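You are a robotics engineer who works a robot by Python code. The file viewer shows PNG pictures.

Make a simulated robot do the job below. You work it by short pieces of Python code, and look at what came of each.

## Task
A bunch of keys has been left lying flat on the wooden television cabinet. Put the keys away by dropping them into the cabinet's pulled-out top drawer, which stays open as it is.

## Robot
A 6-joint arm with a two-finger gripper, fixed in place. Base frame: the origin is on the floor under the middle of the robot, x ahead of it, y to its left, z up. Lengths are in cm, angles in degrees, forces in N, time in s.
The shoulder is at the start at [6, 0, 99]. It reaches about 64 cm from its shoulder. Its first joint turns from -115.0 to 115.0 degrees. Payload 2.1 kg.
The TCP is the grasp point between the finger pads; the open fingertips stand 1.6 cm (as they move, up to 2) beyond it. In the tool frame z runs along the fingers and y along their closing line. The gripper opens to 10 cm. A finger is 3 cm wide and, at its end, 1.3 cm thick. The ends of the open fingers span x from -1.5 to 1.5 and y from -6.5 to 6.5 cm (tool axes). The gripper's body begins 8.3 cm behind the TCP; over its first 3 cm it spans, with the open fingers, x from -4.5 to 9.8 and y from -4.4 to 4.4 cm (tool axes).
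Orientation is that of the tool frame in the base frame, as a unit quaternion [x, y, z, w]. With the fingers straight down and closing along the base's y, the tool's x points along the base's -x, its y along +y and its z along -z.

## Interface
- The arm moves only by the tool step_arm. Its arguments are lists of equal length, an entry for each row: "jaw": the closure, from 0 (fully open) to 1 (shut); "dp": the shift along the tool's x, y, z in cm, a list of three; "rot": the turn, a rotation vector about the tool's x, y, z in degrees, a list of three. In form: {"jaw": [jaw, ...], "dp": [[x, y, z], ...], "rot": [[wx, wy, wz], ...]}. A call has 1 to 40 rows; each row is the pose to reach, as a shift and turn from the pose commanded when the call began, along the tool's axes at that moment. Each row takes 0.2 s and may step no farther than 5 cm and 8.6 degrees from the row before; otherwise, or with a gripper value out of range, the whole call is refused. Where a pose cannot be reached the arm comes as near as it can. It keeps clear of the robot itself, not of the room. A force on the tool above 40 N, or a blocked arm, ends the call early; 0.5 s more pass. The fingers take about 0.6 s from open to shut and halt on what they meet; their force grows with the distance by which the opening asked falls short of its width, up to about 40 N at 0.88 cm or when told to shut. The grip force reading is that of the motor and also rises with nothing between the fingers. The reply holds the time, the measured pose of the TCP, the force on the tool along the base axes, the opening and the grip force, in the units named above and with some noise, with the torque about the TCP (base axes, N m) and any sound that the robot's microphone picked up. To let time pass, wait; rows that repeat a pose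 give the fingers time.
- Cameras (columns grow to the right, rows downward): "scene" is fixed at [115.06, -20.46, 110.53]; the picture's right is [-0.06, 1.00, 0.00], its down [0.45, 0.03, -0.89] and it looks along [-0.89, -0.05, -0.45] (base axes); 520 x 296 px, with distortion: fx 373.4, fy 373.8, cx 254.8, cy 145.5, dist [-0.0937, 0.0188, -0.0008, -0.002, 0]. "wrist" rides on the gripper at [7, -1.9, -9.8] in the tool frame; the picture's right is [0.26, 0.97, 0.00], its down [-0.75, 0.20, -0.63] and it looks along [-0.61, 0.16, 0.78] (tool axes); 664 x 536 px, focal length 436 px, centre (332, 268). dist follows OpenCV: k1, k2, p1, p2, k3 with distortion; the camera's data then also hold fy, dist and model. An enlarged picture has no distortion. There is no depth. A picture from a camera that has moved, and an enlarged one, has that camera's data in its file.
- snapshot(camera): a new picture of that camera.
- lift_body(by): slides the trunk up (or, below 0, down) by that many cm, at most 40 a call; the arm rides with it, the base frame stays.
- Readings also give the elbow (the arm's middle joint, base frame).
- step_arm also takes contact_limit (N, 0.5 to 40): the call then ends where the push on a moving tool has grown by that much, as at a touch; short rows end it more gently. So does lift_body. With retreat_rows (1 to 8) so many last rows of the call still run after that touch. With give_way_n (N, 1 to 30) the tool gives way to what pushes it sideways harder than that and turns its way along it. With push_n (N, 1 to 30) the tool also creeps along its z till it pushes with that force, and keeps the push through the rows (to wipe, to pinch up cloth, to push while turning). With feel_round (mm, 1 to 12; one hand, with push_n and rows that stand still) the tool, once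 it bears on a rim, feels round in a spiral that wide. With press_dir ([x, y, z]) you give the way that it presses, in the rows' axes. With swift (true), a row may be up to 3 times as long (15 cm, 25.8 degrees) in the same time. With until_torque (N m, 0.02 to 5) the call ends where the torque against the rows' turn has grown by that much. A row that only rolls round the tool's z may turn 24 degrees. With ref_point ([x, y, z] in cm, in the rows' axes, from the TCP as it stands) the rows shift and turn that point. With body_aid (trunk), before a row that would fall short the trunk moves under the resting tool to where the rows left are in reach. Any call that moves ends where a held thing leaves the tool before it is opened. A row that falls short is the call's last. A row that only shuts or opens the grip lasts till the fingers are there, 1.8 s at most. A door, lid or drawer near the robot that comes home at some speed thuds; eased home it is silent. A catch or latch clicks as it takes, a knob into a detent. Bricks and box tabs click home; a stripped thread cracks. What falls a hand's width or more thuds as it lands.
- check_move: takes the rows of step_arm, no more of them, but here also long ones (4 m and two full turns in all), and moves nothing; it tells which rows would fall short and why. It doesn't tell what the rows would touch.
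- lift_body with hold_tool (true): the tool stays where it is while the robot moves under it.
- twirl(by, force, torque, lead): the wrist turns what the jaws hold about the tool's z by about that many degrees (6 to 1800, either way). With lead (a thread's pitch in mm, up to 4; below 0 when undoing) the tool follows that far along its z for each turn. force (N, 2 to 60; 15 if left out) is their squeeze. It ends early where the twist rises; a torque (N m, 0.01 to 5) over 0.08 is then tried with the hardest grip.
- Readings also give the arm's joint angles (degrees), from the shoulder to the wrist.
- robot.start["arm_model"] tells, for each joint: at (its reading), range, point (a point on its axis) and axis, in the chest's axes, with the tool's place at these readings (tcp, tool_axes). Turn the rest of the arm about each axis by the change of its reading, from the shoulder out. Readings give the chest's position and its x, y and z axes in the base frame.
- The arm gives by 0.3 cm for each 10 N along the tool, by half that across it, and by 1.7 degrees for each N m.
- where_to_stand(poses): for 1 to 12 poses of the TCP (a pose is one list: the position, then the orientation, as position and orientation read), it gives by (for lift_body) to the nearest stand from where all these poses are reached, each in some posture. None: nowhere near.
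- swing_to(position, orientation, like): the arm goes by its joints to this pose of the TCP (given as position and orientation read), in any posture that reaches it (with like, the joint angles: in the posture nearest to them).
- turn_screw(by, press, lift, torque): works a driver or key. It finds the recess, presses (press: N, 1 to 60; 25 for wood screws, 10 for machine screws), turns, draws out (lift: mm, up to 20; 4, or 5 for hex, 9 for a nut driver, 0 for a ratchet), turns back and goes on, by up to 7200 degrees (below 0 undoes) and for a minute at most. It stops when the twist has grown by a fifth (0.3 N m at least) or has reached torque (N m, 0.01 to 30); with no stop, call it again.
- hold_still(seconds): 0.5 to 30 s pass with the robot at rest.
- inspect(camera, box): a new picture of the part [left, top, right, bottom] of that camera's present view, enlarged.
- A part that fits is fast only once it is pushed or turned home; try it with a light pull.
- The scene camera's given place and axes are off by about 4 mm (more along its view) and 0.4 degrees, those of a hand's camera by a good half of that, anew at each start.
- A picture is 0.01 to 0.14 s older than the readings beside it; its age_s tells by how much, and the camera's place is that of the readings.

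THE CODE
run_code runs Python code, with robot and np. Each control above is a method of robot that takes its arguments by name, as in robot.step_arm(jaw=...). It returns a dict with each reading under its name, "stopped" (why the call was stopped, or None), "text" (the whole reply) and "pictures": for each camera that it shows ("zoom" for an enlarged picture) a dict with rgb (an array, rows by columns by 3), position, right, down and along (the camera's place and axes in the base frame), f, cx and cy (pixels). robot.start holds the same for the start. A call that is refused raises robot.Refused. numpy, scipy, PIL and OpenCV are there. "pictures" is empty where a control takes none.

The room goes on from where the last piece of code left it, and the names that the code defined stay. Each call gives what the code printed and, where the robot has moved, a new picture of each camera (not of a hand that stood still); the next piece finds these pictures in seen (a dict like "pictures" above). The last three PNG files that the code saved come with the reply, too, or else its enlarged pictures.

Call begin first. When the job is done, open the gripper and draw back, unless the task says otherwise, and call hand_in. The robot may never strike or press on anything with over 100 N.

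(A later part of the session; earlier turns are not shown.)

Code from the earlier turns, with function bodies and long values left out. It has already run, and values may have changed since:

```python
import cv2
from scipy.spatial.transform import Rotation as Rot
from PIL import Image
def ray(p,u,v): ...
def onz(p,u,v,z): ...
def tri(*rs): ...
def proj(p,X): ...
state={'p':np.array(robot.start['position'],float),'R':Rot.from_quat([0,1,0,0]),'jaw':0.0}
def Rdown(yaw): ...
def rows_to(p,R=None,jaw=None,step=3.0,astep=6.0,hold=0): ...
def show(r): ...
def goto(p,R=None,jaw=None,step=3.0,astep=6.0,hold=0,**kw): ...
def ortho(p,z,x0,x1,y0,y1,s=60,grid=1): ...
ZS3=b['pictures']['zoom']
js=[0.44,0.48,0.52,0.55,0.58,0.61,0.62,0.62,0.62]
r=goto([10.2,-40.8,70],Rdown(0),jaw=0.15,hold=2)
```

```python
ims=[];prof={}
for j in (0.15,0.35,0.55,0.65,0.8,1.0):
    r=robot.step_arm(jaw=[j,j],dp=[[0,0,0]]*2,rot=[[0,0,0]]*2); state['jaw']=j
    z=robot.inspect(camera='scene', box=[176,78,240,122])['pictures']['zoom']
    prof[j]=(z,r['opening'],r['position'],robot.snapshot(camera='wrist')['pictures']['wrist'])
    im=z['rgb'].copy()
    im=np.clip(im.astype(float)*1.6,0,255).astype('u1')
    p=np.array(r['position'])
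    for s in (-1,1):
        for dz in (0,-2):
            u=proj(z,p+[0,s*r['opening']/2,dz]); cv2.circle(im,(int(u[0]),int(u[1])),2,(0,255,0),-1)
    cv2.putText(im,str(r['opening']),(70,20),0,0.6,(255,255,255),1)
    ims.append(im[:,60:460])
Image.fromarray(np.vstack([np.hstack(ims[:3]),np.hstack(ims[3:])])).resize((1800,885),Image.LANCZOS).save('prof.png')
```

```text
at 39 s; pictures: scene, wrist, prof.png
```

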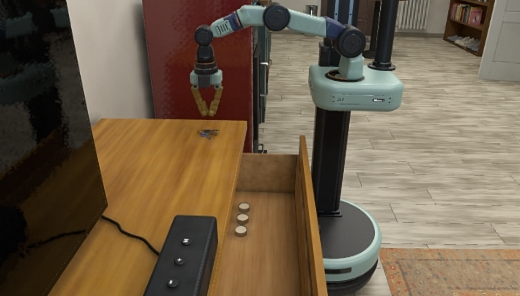

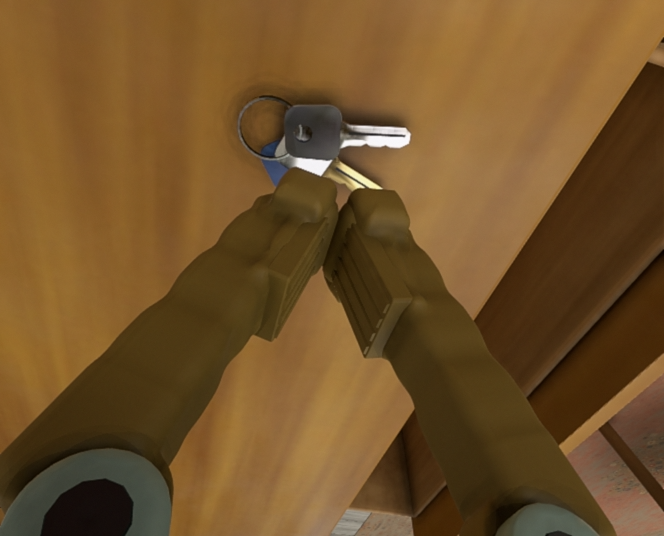

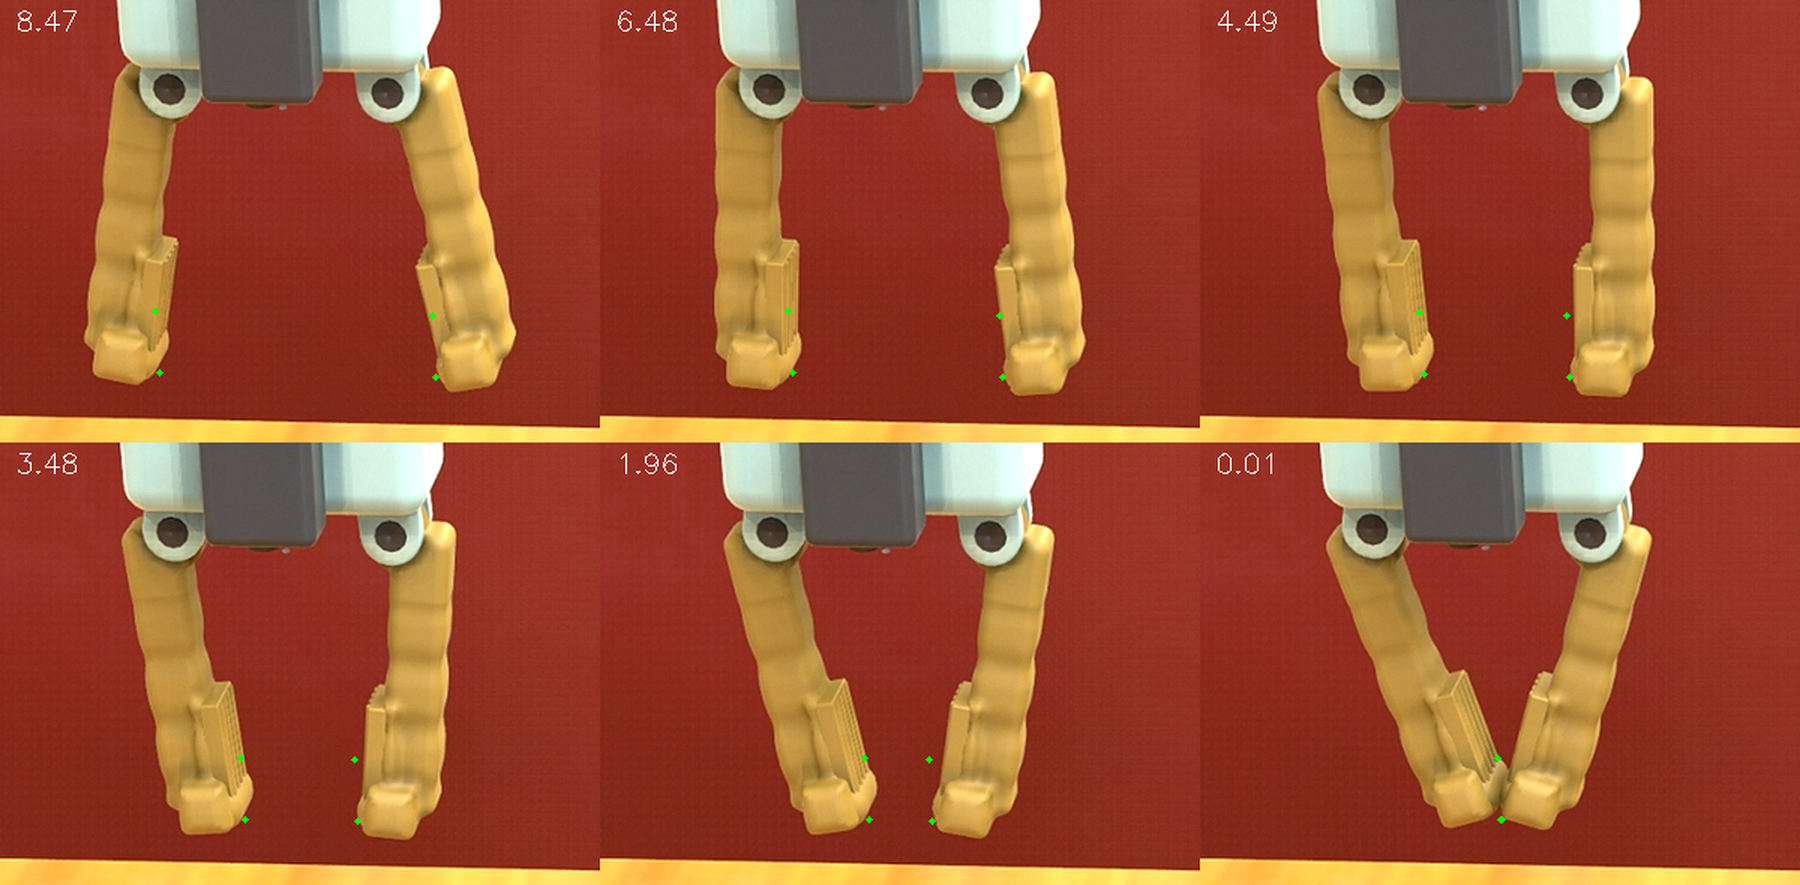

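```python
ZS4=robot.inspect(camera='scene', box=[185,118,235,148])['pictures']['zoom']
Image.fromarray(np.hstack([ZS3['rgb'][80:240,100:400],ZS4['rgb'][80:240,100:400],np.clip(np.abs(ZS3['rgb'].astype(int)-ZS4['rgb'])*3,0,255).astype('u1')[80:240,100:400]])).resize((1800,320),Image.LANCZOS).save('d.png')
z=robot.inspect(camera='wrist', box=[250,150,430,300])['pictures']['zoom']
Image.fromarray(np.clip(z['rgb'].astype(float)*2.0,0,255).astype('u1')).save('tipw.png')
z=robot.inspect(camera='scene', box=[196,104,218,120])['pictures']['zoom']
Image.fromarray(np.clip(z['rgb'].astype(float)*1.7,0,255).astype('u1')).save('tips.png')
```

```text
at 39 s; pictures: d.png, tipw.png, tips.png
```

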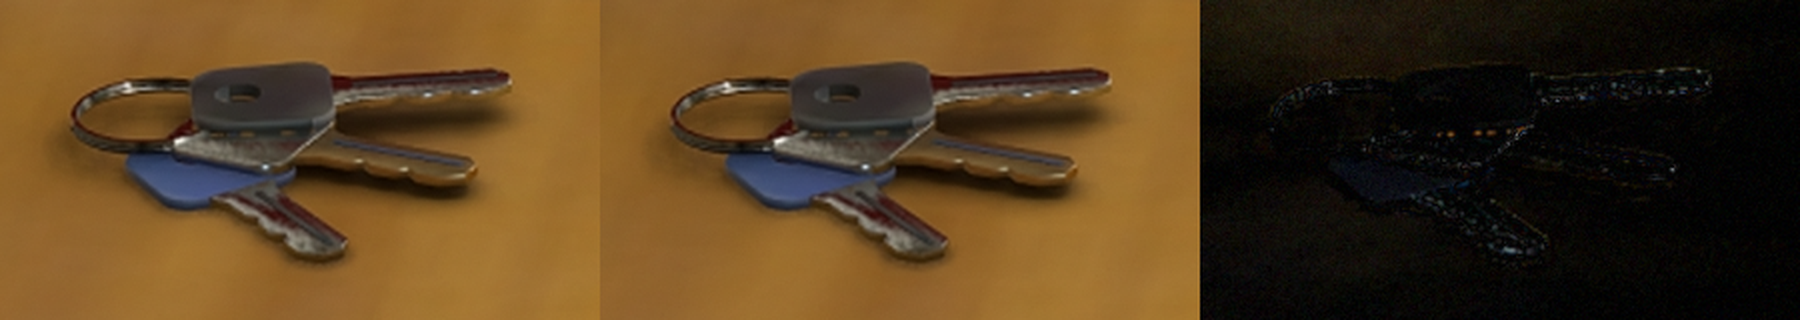

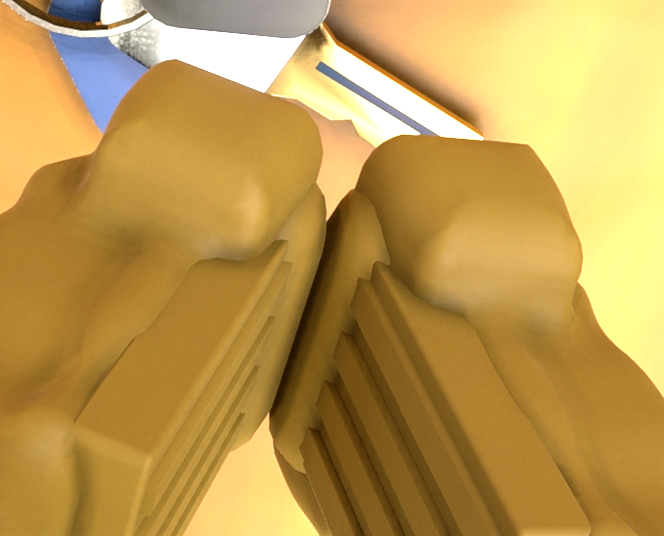

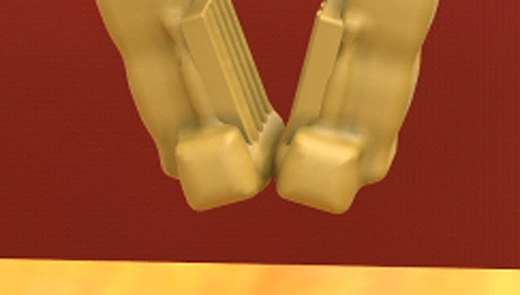

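```python
ringc=np.array([10.05,-42.9]); tip=np.array([8.95,-37.15])
u=(tip-ringc)/np.linalg.norm(tip-ringc)
YAW=float(np.degrees(np.arctan2(-u[0],u[1])))
e0=ringc-u*1.35; mid=(e0+tip)/2; print(YAW,mid,np.linalg.norm(tip-e0))
G=mid+np.array([u[1],-u[0]])*0.2
r=goto([10.2,-40.8,70],jaw=0.14,hold=1)
r=goto([G[0],G[1],66.0],Rdown(YAW),step=1.0,hold=3)
W5=robot.snapshot(camera='wrist')['pictures']['wrist']
im=ortho(W5,62.6,5,16,-47,-35)
for s in (-1,1):
    c=np.array(r['position'][:2])+s*u*r['opening']/2; t=np.array([u[1],-u[0]])*1.5
    f=lambda q:(int((q[1]+47)*60),int((q[0]-5)*60))
    cv2.line(im,f(c-t),f(c+t),(255,0,0),2)
Image.fromarray(im).save('o.png')
```

```text
10.830079543407017 [  9.62683046 -40.6879774 ] 7.20427194448635
{'stopped': None, 'time_s': 40.7, 'position': [10.11, -40.64, 69.93], 'orientation': [0.001, 1.0, -0.001, -0.002], 'wrist_force': [0.5, -0.1, 0.0], 'moment': [0.01, 0.0, -0.01], 'opening': 8.57, 'grip_force': 0.0, 'joint angles': [84.2, 64.6, 0.0, 47.7, -0.1, 67.6, -84.1]}
   ['mean force: [-0.05, 0.23, 0.15]', "joints allow a turn about the tool's z of: [250.0, -80.0]"]
{'stopped': None, 'time_s': 42.4, 'position': [9.62, -40.55, 66.03], 'orientation': [-0.091, 0.996, 0.0, -0.001], 'wrist_force': [0.2, -0.1, 0.1], 'moment': [0.04, 0.02, 0.0], 'opening': 8.57, 'grip_force': 0.0, 'joint angles': [84.9, 69.6, 0.0, 48.9, 0.0, 61.5, -95.4]}
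   ['mean force: [0.0, -0.04, -0.62]', "joints allow a turn about the tool's z of: [260.0, -70.0]"]
at 42 s; pictures: scene, wrist, o.png
```

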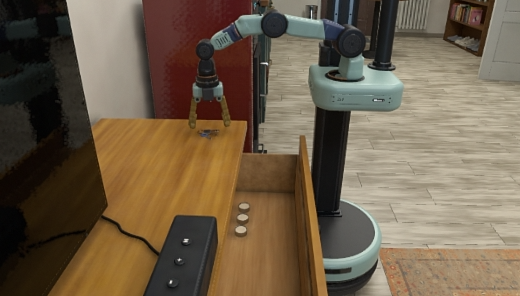

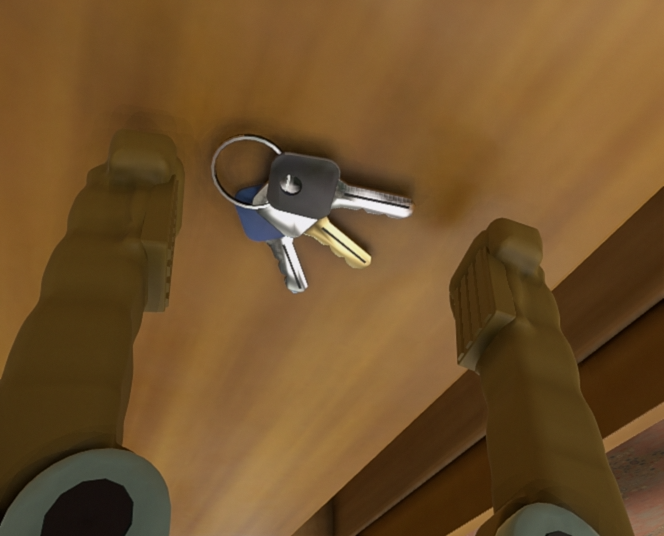

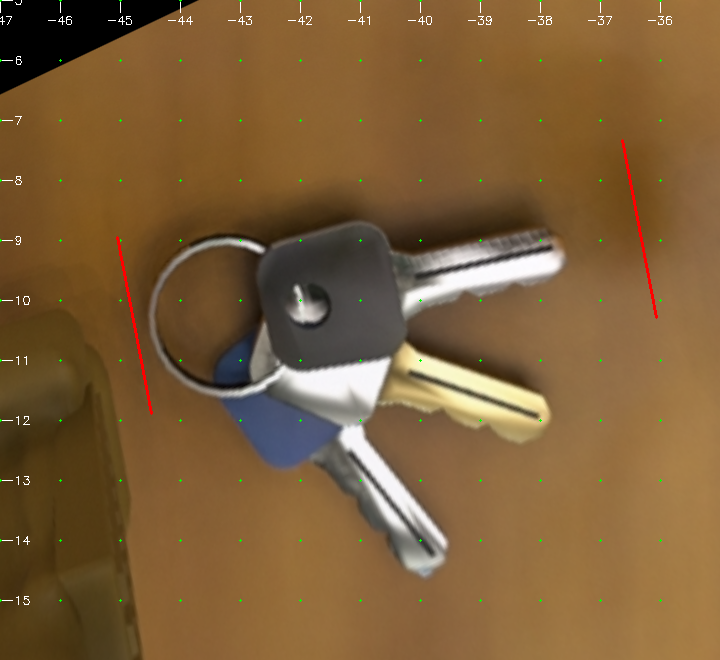

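```python
r=goto([9.8,-41.1,64.6],step=0.5,hold=2,contact_limit=4)
if r['stopped'] is None:
    r=goto([9.8,-41.1,63.2],step=0.08,contact_limit=3)
h=robot.hold_still(seconds=0.6); show(h)
```

```text
{'stopped': None, 'time_s': 43.6, 'position': [9.59, -41.03, 64.52], 'orientation': [-0.091, 0.996, 0.0, -0.001], 'wrist_force': [0.5, 0.0, 0.5], 'moment': [0.0, -0.02, 0.02], 'opening': 8.57, 'grip_force': 0.1, 'joint angles': [84.9, 74.4, 0.0, 42.9, 0.0, 62.7, -95.4]}
   ['mean force: [0.04, -0.04, 0.53]', "joints allow a turn about the tool's z of: [260.0, -70.0]"]
{'stopped': "stopped in row 14: the force on the tool changed by as much as was asked; the commanded pose now lies on the row's line, as far along as the tool got", 'time_s': 47.0, 'position': [9.72, -41.08, 63.8], 'orientation': [-0.091, 0.996, 0.0, -0.001], 'wrist_force': [-0.4, -0.1, 0.5], 'moment': [0.0, 0.03, 0.02], 'opening': 8.57, 'grip_force': 0.0, 'joint angles': [85.0, 76.3, 0.0, 41.1, 0.0, 62.6, -95.5]}
   ["joints allow a turn about the tool's z of: [260.0, -70.0]", "stopped in row 14: the force on the tool changed by as much as was asked; the commanded pose now lies on the row's line, as far along as the tool got"]
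{'stopped': None, 'time_s': 47.5, 'position': [9.73, -41.09, 63.8], 'orientation': [-0.091, 0.996, 0.0, -0.001], 'wrist_force': [-0.4, 0.4, 0.1], 'moment': [0.03, 0.01, 0.0], 'opening': 8.57, 'grip_force': 0.0, 'joint angles': [85.0, 76.4, 0.0, 41.1, 0.0, 62.6, -95.5]}
   ['mean force: [-0.08, 0.24, 0.65]']
at 48 s; pictures: scene, wrist
```

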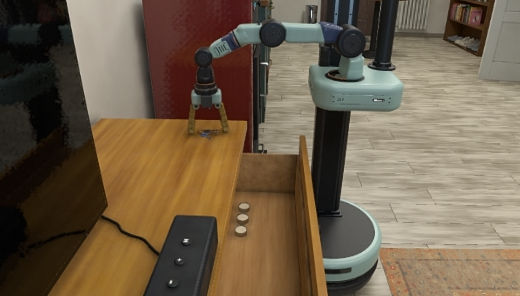

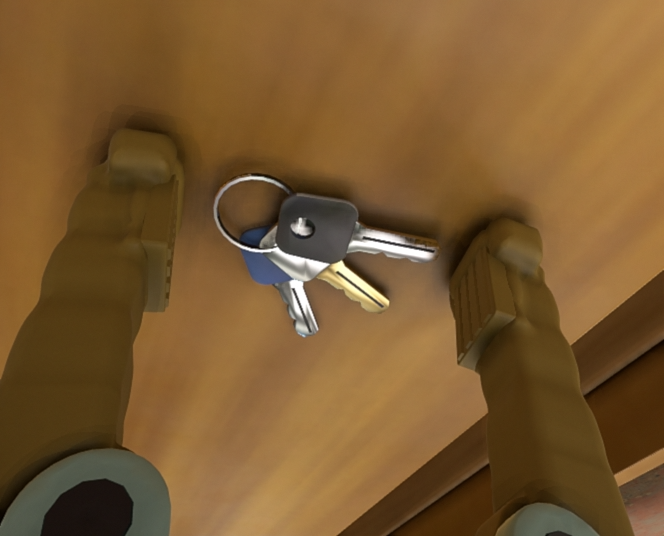

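```python
def jaw(j,n=1):
    r=robot.step_arm(jaw=[j]*n,dp=[[0,0,0]]*n,rot=[[0,0,0]]*n); state['jaw']=j
    print(j,r['stopped'],r['position'],r['wrist_force'],r['moment'],'open',r['opening'],'grip',r['grip_force'])
    return r
ims=[]
for j in (0.22,0.26,0.30,0.34,0.38):
    r=jaw(j)
    ims.append(robot.snapshot(camera='wrist')['pictures']['wrist']['rgb'][100:380,100:560])
    if r['grip_force']>12 or r['wrist_force'][2]>14: break
while len(ims)<6: ims.append(np.zeros_like(ims[0]))
Image.fromarray(np.vstack([np.hstack(ims[:3]),np.hstack(ims[3:6])])).save('seq.png')
```

```text
0.22 None [9.54, -41.04, 63.96] [0.0, 0.8, 2.2] [-0.04, 0.01, -0.01] open 7.77 grip 0.2
0.26 None [9.57, -40.99, 63.99] [-0.6, 0.5, 2.7] [-0.1, -0.05, -0.01] open 7.35 grip 0.1
0.3 None [9.58, -41.05, 64.01] [-0.4, 1.8, 3.2] [0.03, 0.02, 0.0] open 6.96 grip 0.1
0.34 None [9.48, -41.09, 64.23] [-0.5, 1.0, 10.0] [-0.33, -0.1, 0.01] open 6.53 grip 1.2
0.38 None [9.56, -41.03, 64.3] [-0.6, 3.2, 13.9] [-0.38, -0.09, 0.0] open 6.33 grip 6.1
at 51 s; pictures: scene, wrist, seq.png
```

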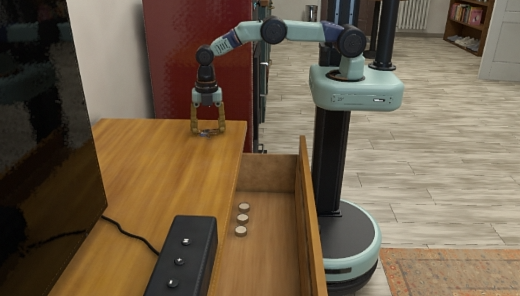

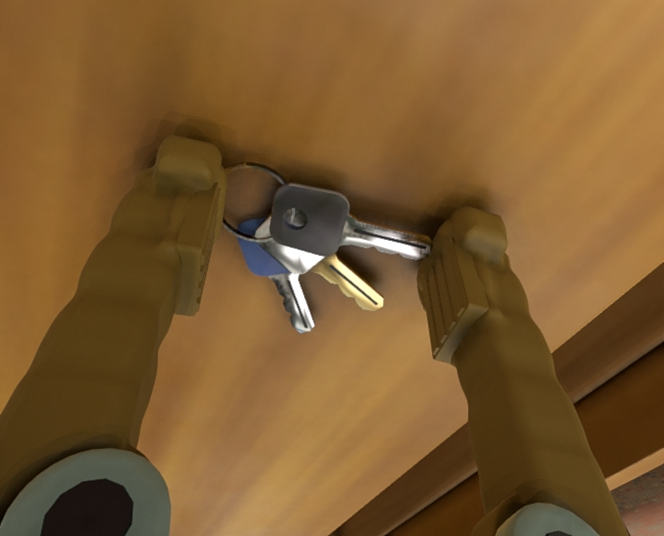

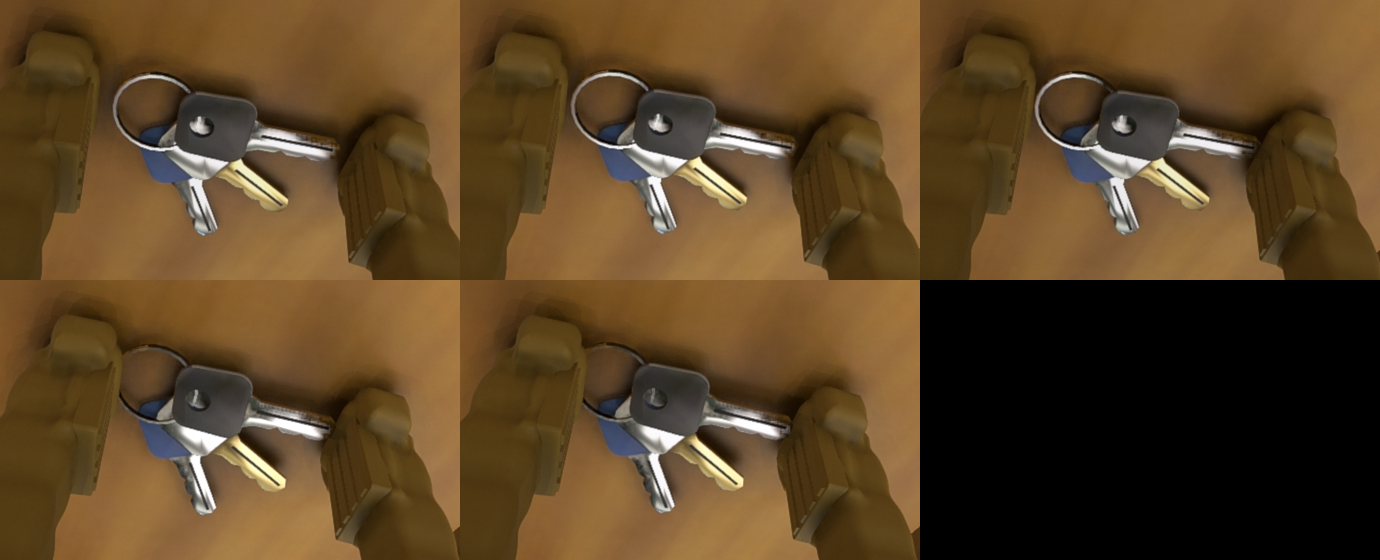

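```python
z=robot.inspect(camera='scene', box=[187,119,229,143])['pictures']['zoom']
Image.fromarray(np.clip(z['rgb'].astype(float)*1.6,0,255).astype('u1')).resize((1040,590),Image.LANCZOS).save('side.png')
z=robot.inspect(camera='wrist', box=[150,120,470,350])['pictures']['zoom']
Image.fromarray(np.clip(z['rgb'].astype(float)*1.6,0,255).astype('u1')).save('w.png')
```

```text
at 51 s; pictures: side.png, w.png
```

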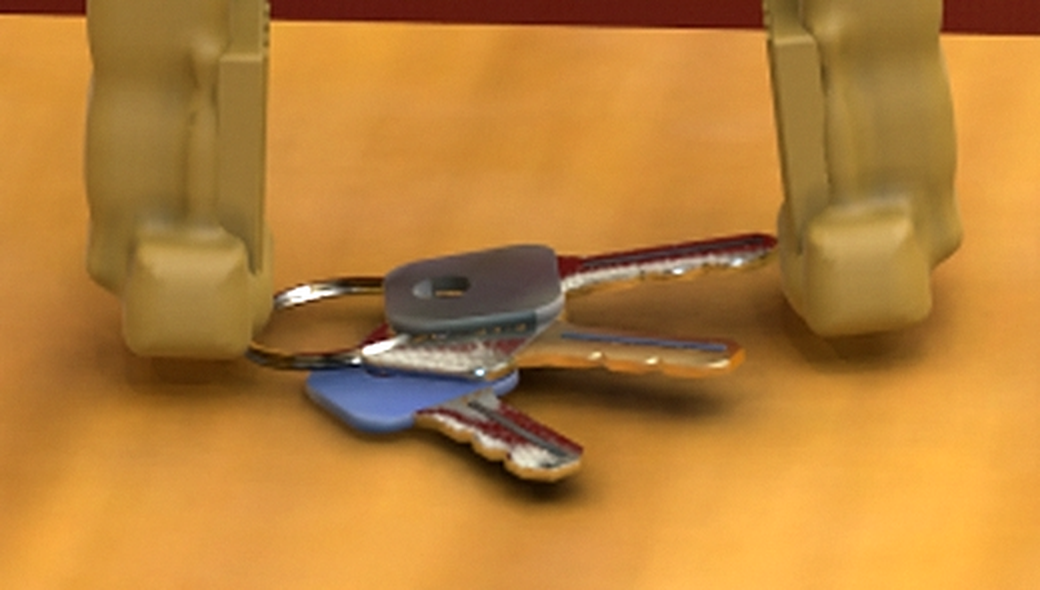

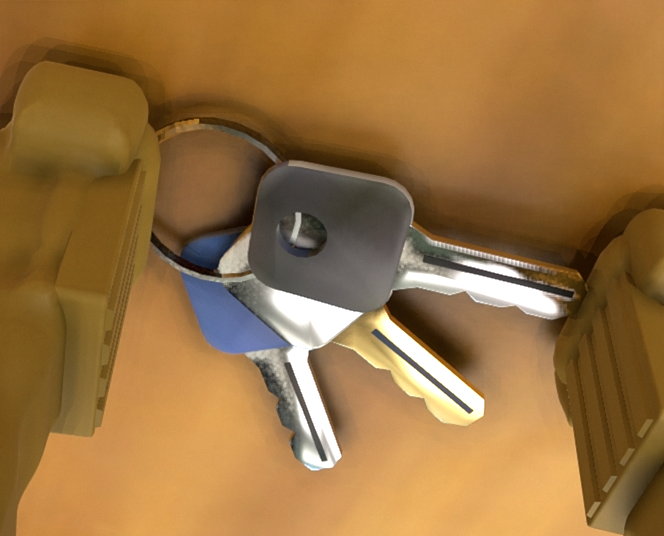

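```python
def up(dz,n=2,j=None):
    j=state['jaw'] if j is None else j
    r=robot.step_arm(jaw=[j]*n,dp=[[0,0,-dz*(i+1)/n] for i in range(n)],rot=[[0,0,0]]*n)
    state['p']=state['p']+state['R'].apply([0,0,-dz]); state['jaw']=j
    print(dz,r['stopped'],r['position'],r['wrist_force'],r['moment'],'open',r['opening'],'grip',r['grip_force'])
    return r
def side(box=[187,119,229,143]):
    z=robot.inspect(camera='scene', box=box)['pictures']['zoom']
    return np.clip(z['rgb'].astype(float)*1.6,0,255).astype('u1')
ims=[]
for dz in (0.2,0.2,0.2,0.2):
    r=up(dz); ims.append(side())
    if r['grip_force']<0.8: break
while len(ims)<4: ims.append(np.zeros_like(ims[0]))
Image.fromarray(np.vstack([np.hstack(ims[:2]),np.hstack(ims[2:4])])).save('seq.png')
```

```text
0.2 None [9.56, -41.06, 64.34] [-2.5, 1.5, 8.9] [-0.25, -0.07, -0.08] open 6.33 grip 5.2
0.2 None [9.74, -40.97, 64.51] [-1.5, -0.2, 5.3] [-0.15, -0.01, -0.03] open 6.25 grip 2.8
0.2 None [9.74, -40.95, 64.53] [-0.5, -0.6, 2.8] [-0.12, -0.03, -0.02] open 6.17 grip 1.1
0.2 stopped in row 2: the held thing left the tool; the commanded pose is now the measured one [9.64, -41.04, 64.5] [0.0, -0.4, 0.8] [0.0, 0.03, 0.02] open 6.17 grip 0.1
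at 54 s; pictures: scene, wrist, seq.png
```

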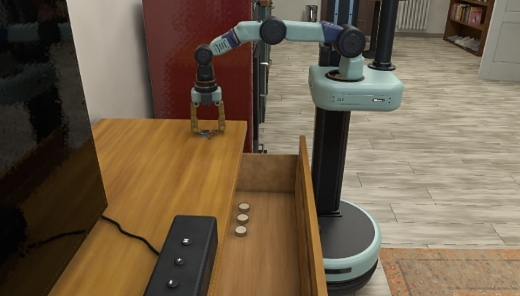

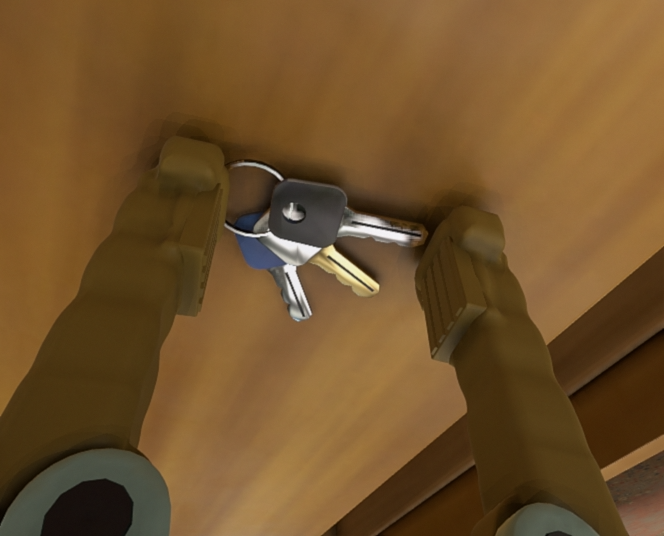

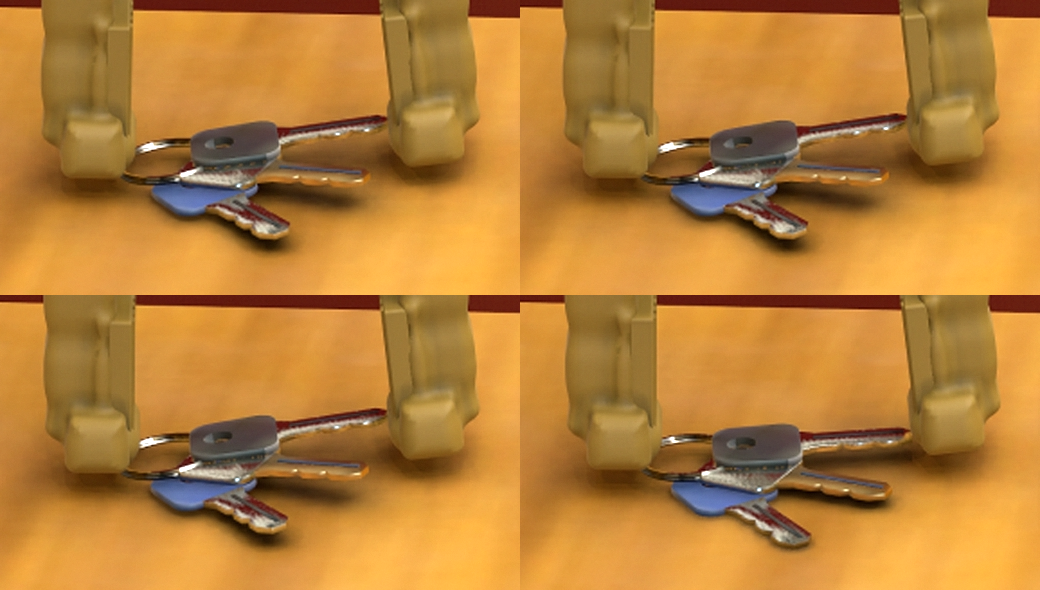

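```python
state['p']=np.array(r['position']);state['R']=Rot.from_quat(r['orientation'])
r=goto(state['p'],jaw=0.2,hold=1)
r=goto([9.7,-41.0,68],step=1.2)
YAW=70.0
r=goto([10.5,-41.6,67],Rdown(YAW),jaw=0.4,hold=3)
def plan(z=62.4,c=None,half=6,extra=None):
    rr=robot.snapshot(camera='wrist'); Wp=rr['pictures']['wrist']
    p=np.array(last['position']); c=p[:2] if c is None else c
    x0=round(c[0]-half);y0=round(c[1]-half)
    im=ortho(Wp,z,x0,x0+2*half,y0,y0+2*half)
    Rm=Rot.from_quat(last['orientation']).as_matrix(); u=Rm[:2,1]; t=Rm[:2,0]*1.5
    f=lambda q:(int((q[1]-y0)*60),int((q[0]-x0)*60))
    for s in (-1,1):
        cc=p[:2]+s*u*last['opening']/2
        cv2.line(im,f(cc-t),f(cc+t),(255,0,0),2)
    Image.fromarray(im).save('o.png'); return Wp
last=r; W6=plan()
```

```text
{'stopped': None, 'time_s': 54.9, 'position': [9.63, -41.04, 64.5], 'orientation': [-0.093, 0.996, -0.002, 0.001], 'wrist_force': [0.3, -0.1, 0.4], 'moment': [0.03, -0.02, 0.04], 'opening': 8.02, 'grip_force': 0.0, 'joint angles': [85.0, 74.5, 0.0, 42.8, 0.1, 62.6, -95.6]}
   ['mean force: [0.27, -0.23, 0.04]', "joints allow a turn about the tool's z of: [260.0, -70.0]"]
{'stopped': None, 'time_s': 56.0, 'position': [9.75, -40.82, 68.1], 'orientation': [-0.093, 0.996, -0.002, 0.001], 'wrist_force': [-0.4, -1.5, -0.4], 'moment': [-0.01, 0.02, -0.02], 'opening': 8.02, 'grip_force': 0.1, 'joint angles': [84.9, 67.9, 0.0, 46.5, 0.1, 65.5, -95.5]}
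   ["joints allow a turn about the tool's z of: [260.0, -70.0]"]
{'stopped': None, 'time_s': 58.7, 'position': [10.46, -41.59, 66.95], 'orientation': [-0.573, 0.82, 0.002, 0.001], 'wrist_force': [0.4, 0.1, -0.3], 'moment': [0.01, 0.01, 0.0], 'opening': 6.01, 'grip_force': 0.1, 'joint angles': [83.7, 75.4, 0.0, 33.8, 0.0, 71.0, -153.6]}
   ['mean force: [-0.01, 0.16, 0.18]', "joints allow a turn about the tool's z of: [320.0, -10.0]"]
at 59 s; pictures: scene, wrist, o.png
```

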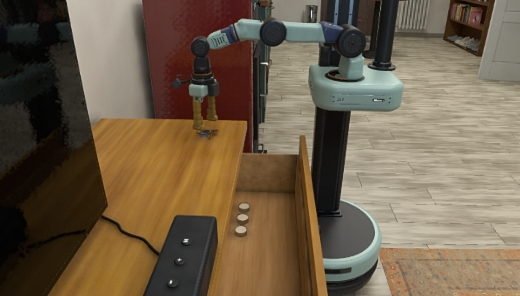

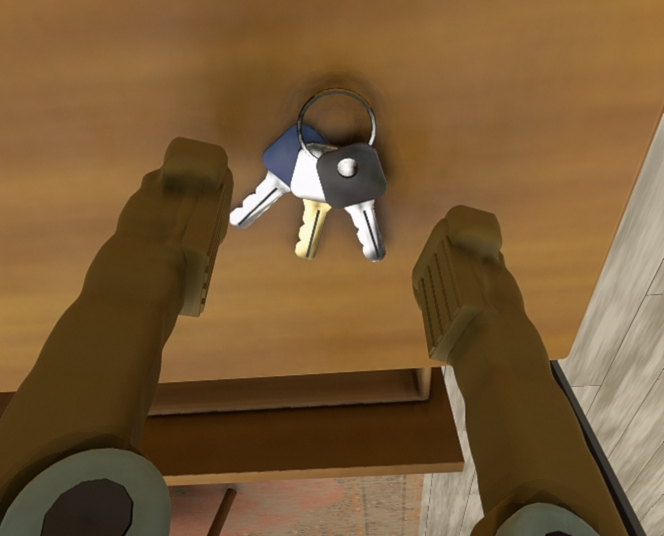

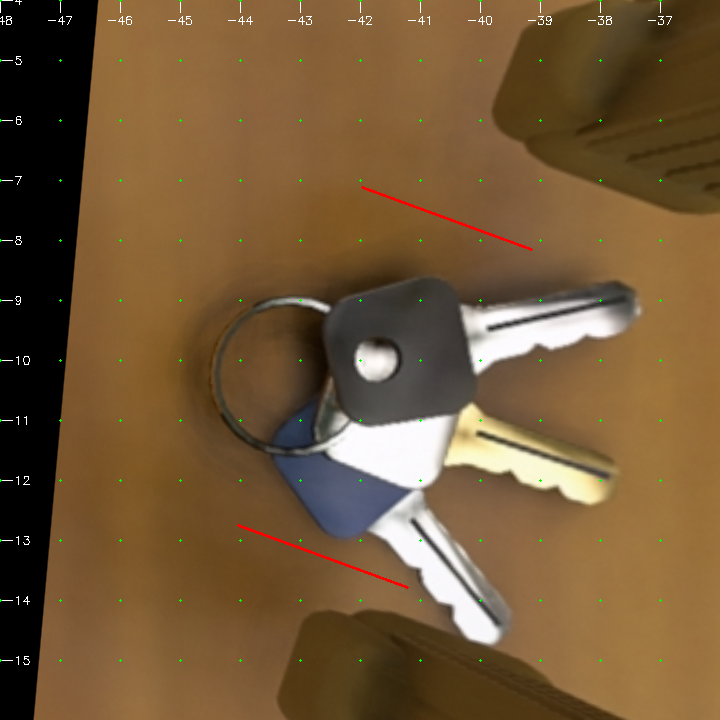

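```python
r=goto([10.7,-41.75,64.08],step=0.4,hold=2,contact_limit=4)
ims=[]
for j in (0.50,0.54,0.575):
    r=jaw(j)
    ims.append(robot.snapshot(camera='wrist')['pictures']['wrist']['rgb'][100:380,100:560])
    if r['grip_force']>3 or r['wrist_force'][2]>3.5: break
Image.fromarray(np.hstack(ims)).save('seq.png')
Image.fromarray(side()).save('side.png')
```

```text
{'stopped': None, 'time_s': 60.9, 'position': [10.73, -41.63, 64.19], 'orientation': [-0.572, 0.82, 0.001, 0.001], 'wrist_force': [-0.5, 0.1, -0.6], 'moment': [0.03, 0.01, 0.01], 'opening': 6.01, 'grip_force': 0.0, 'joint angles': [83.6, 81.9, 0.0, 28.3, 0.0, 70.0, -153.3]}
   ['mean force: [0.01, -0.27, -0.19]', "joints allow a turn about the tool's z of: [320.0, -10.0]"]
0.5 None [10.73, -41.64, 64.19] [0.5, -0.7, -0.4] [0.04, 0.0, -0.03] open 4.95 grip 0.0
0.54 None [10.75, -41.74, 64.22] [0.1, 0.5, 1.5] [-0.04, 0.0, -0.02] open 4.54 grip 0.0
0.575 None [10.62, -41.7, 64.35] [1.1, -0.7, 4.7] [0.02, -0.03, -0.01] open 4.24 grip 0.4
at 67 s; pictures: scene, wrist, seq.png, side.png
```

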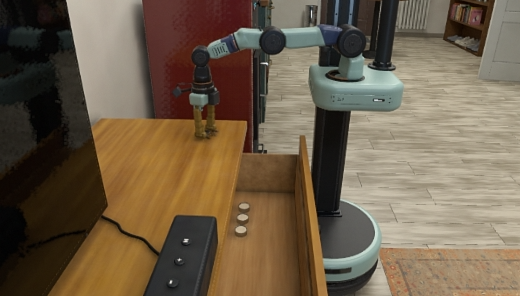

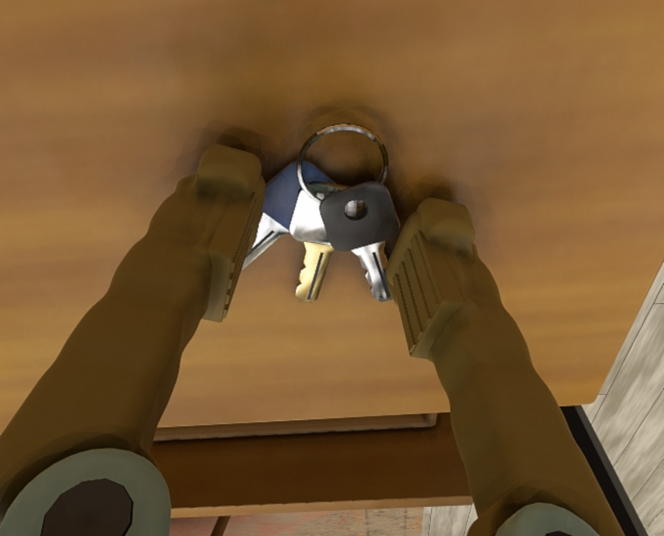

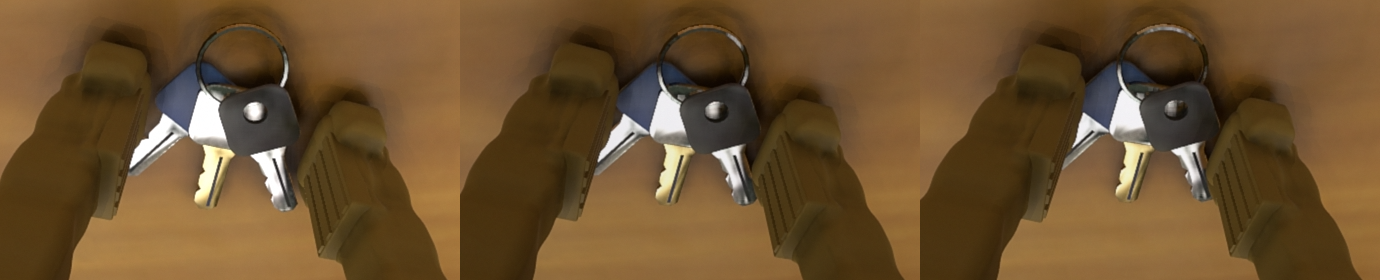

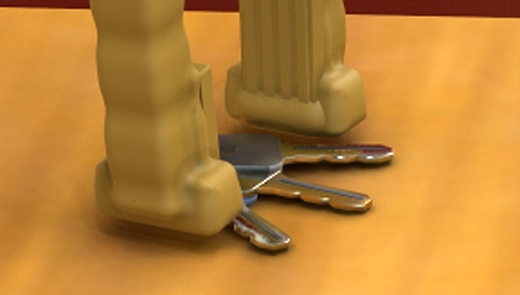

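```python
r=goto([11.3,-39.25,64.08],Rdown(75),step=0.3,hold=2)
Image.fromarray(side([187,119,239,149])).save('side.png')
```

```text
{'stopped': None, 'time_s': 69.6, 'position': [11.23, -39.36, 64.31], 'orientation': [-0.609, 0.793, 0.001, -0.001], 'wrist_force': [0.1, -1.3, 4.8], 'moment': [0.0, 0.03, 0.0], 'opening': 4.16, 'grip_force': 0.1, 'joint angles': [82.2, 68.8, 0.0, 55.7, -0.1, 55.5, -157.2]}
   ['mean force: [-0.29, -1.27, 4.92]', "joints allow a turn about the tool's z of: [330.0, -10.0]"]
at 70 s; pictures: scene, wrist, side.png
```

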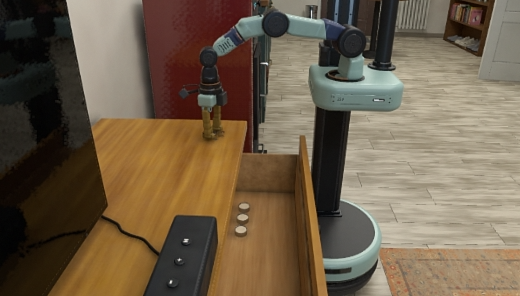

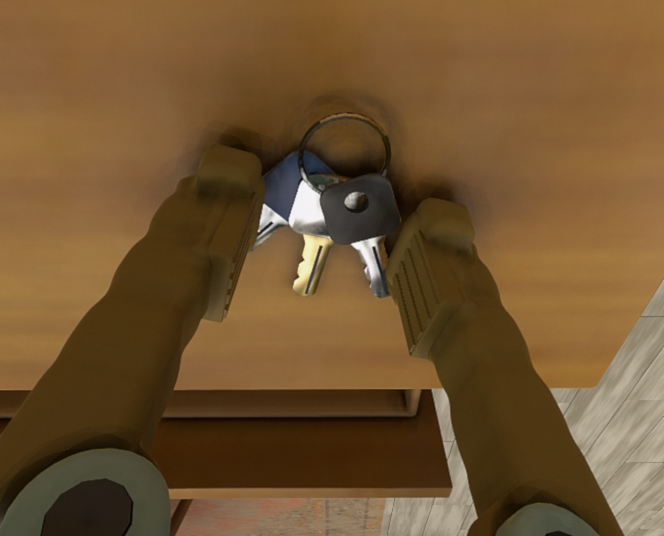

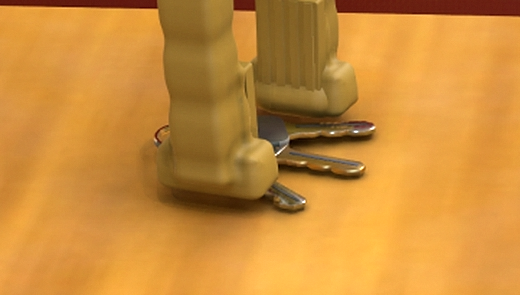

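```python
r=goto([12.6,-35.3,64.08],Rdown(88),step=0.3,hold=2)
Image.fromarray(side([200,121,252,151])).save('side.png')
last=r; W7=plan(z=62.2,c=[12.6,-33])
```

```text
{'stopped': None, 'time_s': 72.9, 'position': [12.56, -35.33, 64.4], 'orientation': [-0.693, 0.721, -0.001, -0.002], 'wrist_force': [-1.4, -1.7, 4.7], 'moment': [-0.06, 0.02, 0.04], 'opening': 4.16, 'grip_force': 0.1, 'joint angles': [79.3, 58.2, 0.0, 79.3, -0.2, 42.4, -166.7]}
   ['mean force: [-0.77, -1.22, 5.26]', "joints allow a turn about the tool's z of: [340.0, 0.0]"]
at 73 s; pictures: scene, wrist, side.png, o.png
```

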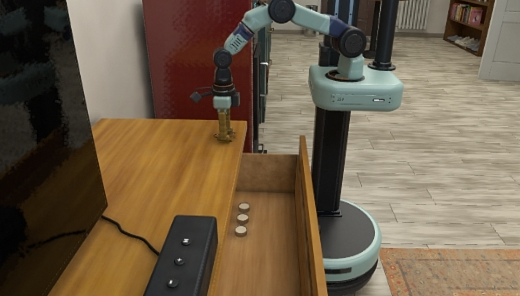

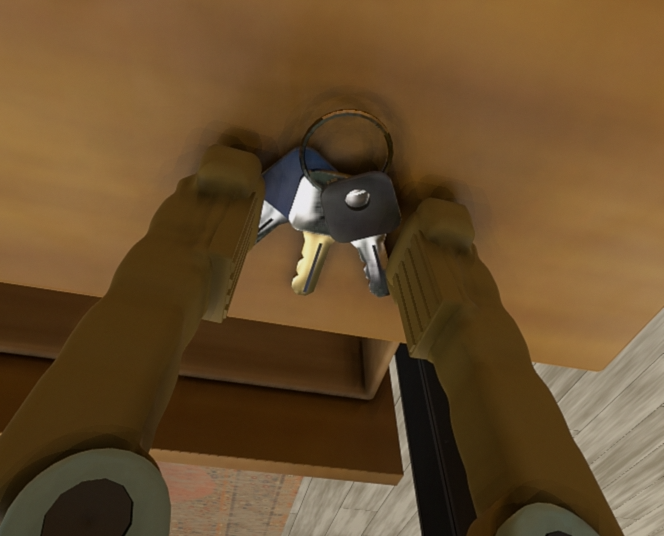

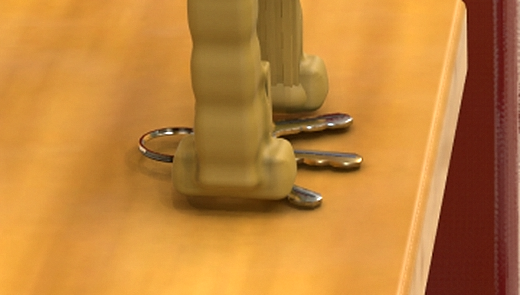

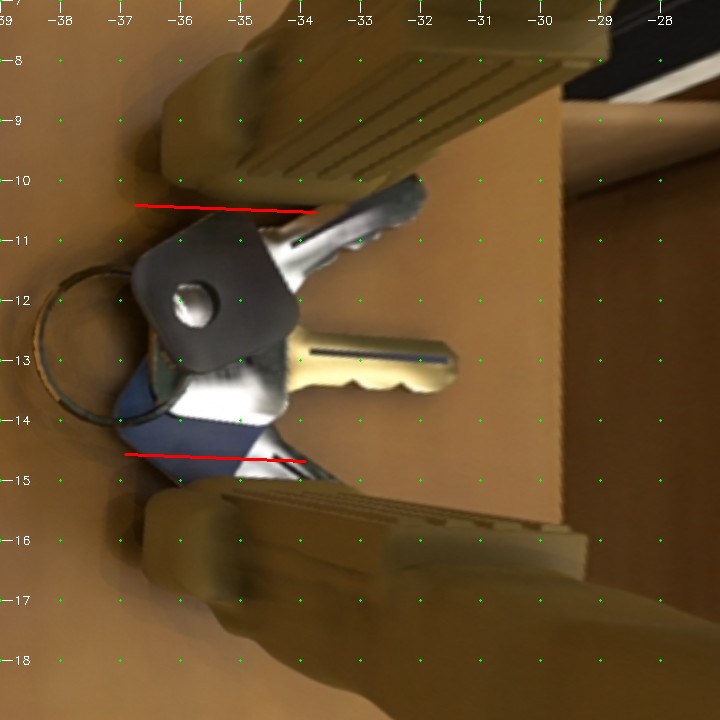

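```python
r=goto([12.6,-32.6,64.08],Rdown(88),step=0.3,hold=1)
s1=side([208,121,260,151])
r=goto([12.6,-30.9,64.1],Rdown(88),step=0.2,hold=2)
s2=side([208,121,260,151])
Image.fromarray(np.hstack([s1,s2])).save('side.png')
last=r; W8=plan(z=62.2,c=[12.6,-30])
```

```text
{'stopped': None, 'time_s': 75.1, 'position': [12.63, -32.67, 64.44], 'orientation': [-0.693, 0.721, -0.001, -0.002], 'wrist_force': [0.8, -1.7, 5.5], 'moment': [-0.03, -0.03, 0.02], 'opening': 4.16, 'grip_force': 0.1, 'joint angles': [78.4, 52.8, 0.0, 91.8, -0.2, 35.3, -165.9]}
   ["joints allow a turn about the tool's z of: [340.0, 0.0]"]
{'stopped': None, 'time_s': 77.3, 'position': [12.59, -31.01, 64.34], 'orientation': [-0.693, 0.721, -0.001, -0.002], 'wrist_force': [0.4, -1.4, 5.8], 'moment': [-0.06, -0.02, 0.0], 'opening': 4.16, 'grip_force': 0.0, 'joint angles': [77.8, 49.8, 0.0, 99.1, -0.2, 31.0, -165.2]}
   ['mean force: [0.27, -1.86, 5.55]', "joints allow a turn about the tool's z of: [340.0, 0.0]"]
at 77 s; pictures: scene, wrist, side.png, o.png
```

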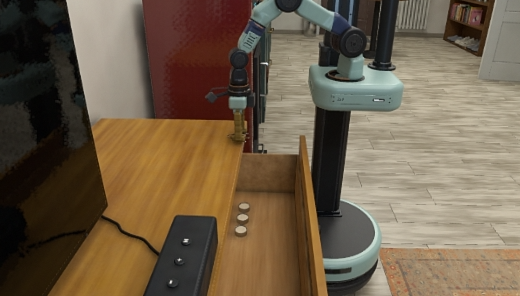

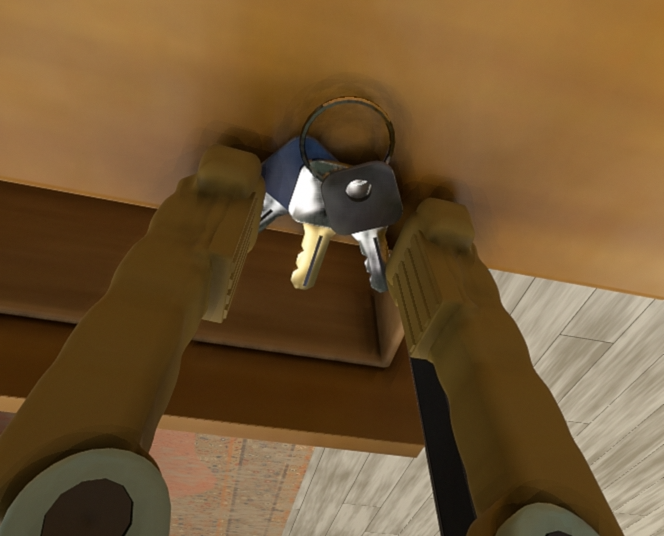

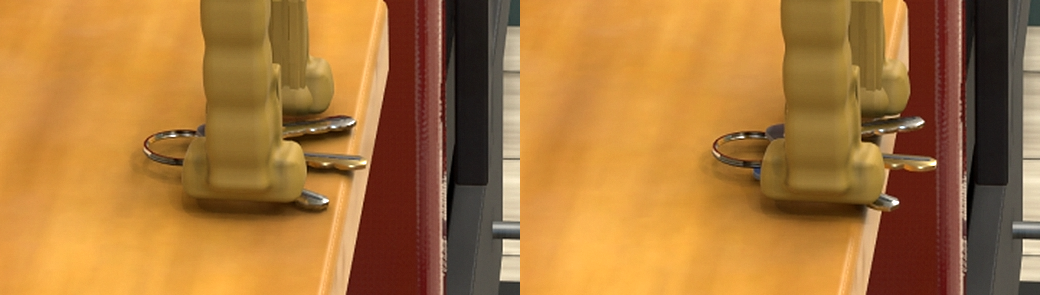

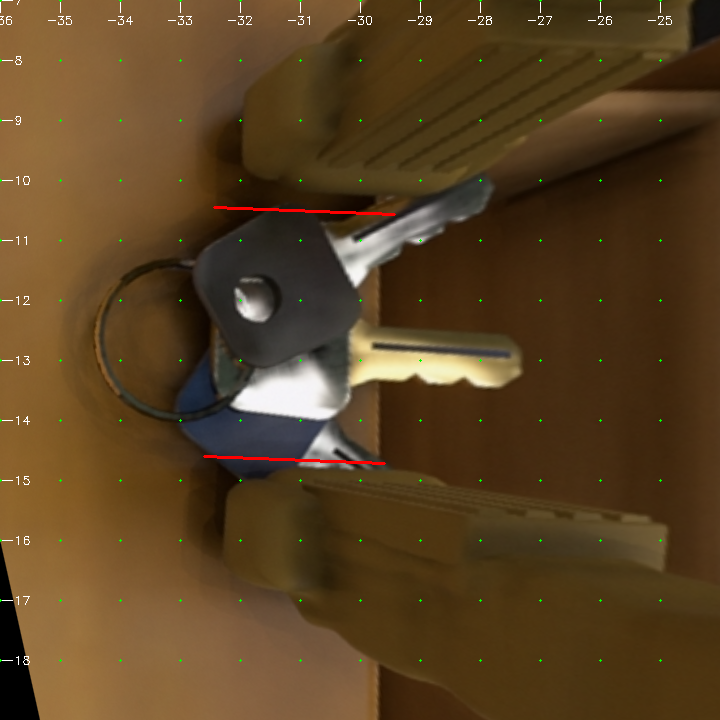

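```python
r=goto([12.6,-30.4,64.1],Rdown(88),step=0.12,hold=2)
s1=side([208,121,260,151])
r=goto([12.6,-30.42,64.3],Rdown(88),step=0.1,hold=1)
r=jaw(0.53); 
s2=side([208,121,260,151])
r=jaw(0.46)
r=goto([12.6,-30.42,66],Rdown(88),step=0.4,hold=1)
r=jaw(0.2)
s3=side([208,121,260,151])
Image.fromarray(np.hstack([s1,s2,s3])).save('side.png')
last=r; W9=plan(z=62.2,c=[12.6,-30])
```

```text
{'stopped': None, 'time_s': 79.0, 'position': [12.59, -30.53, 64.33], 'orientation': [-0.693, 0.721, -0.001, -0.001], 'wrist_force': [0.8, -1.5, 3.9], 'moment': [-0.05, 0.0, -0.01], 'opening': 4.16, 'grip_force': 0.1, 'joint angles': [77.7, 49.0, 0.0, 101.0, -0.1, 29.9, -165.2]}
   ['mean force: [0.52, -1.45, 4.58]', "joints allow a turn about the tool's z of: [340.0, 0.0]"]
{'stopped': None, 'time_s': 79.8, 'position': [12.57, -30.23, 64.38], 'orientation': [-0.692, 0.722, 0.001, -0.001], 'wrist_force': [0.3, 0.5, 0.4], 'moment': [-0.01, -0.01, -0.02], 'opening': 4.16, 'grip_force': 0.0, 'joint angles': [77.5, 48.9, 0.0, 101.0, -0.2, 30.2, -165.0]}
   ["joints allow a turn about the tool's z of: [340.0, 0.0]"]
0.53 None [12.57, -30.23, 64.38] [-0.1, -0.8, -0.3] [0.0, 0.0, 0.02] open 4.68 grip 0.5
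0.46 None [12.57, -30.23, 64.39] [-0.7, -0.1, 0.1] [-0.06, -0.02, 0.01] open 5.38 grip 0.2
{'stopped': None, 'time_s': 82.3, 'position': [12.53, -30.44, 66.07], 'orientation': [-0.694, 0.72, 0.001, 0.0], 'wrist_force': [0.9, 0.4, 1.3], 'moment': [0.01, -0.02, -0.02], 'opening': 5.38, 'grip_force': 0.2, 'joint angles': [77.8, 45.7, 0.0, 101.3, -0.2, 33.1, -165.5]}
   ["joints allow a turn about the tool's z of: [340.0, 0.0]"]
0.2 None [12.52, -30.43, 66.05] [-0.5, 0.7, -0.1] [0.03, -0.05, -0.01] open 7.95 grip 0.1
at 83 s; pictures: scene, wrist, side.png, o.png
```

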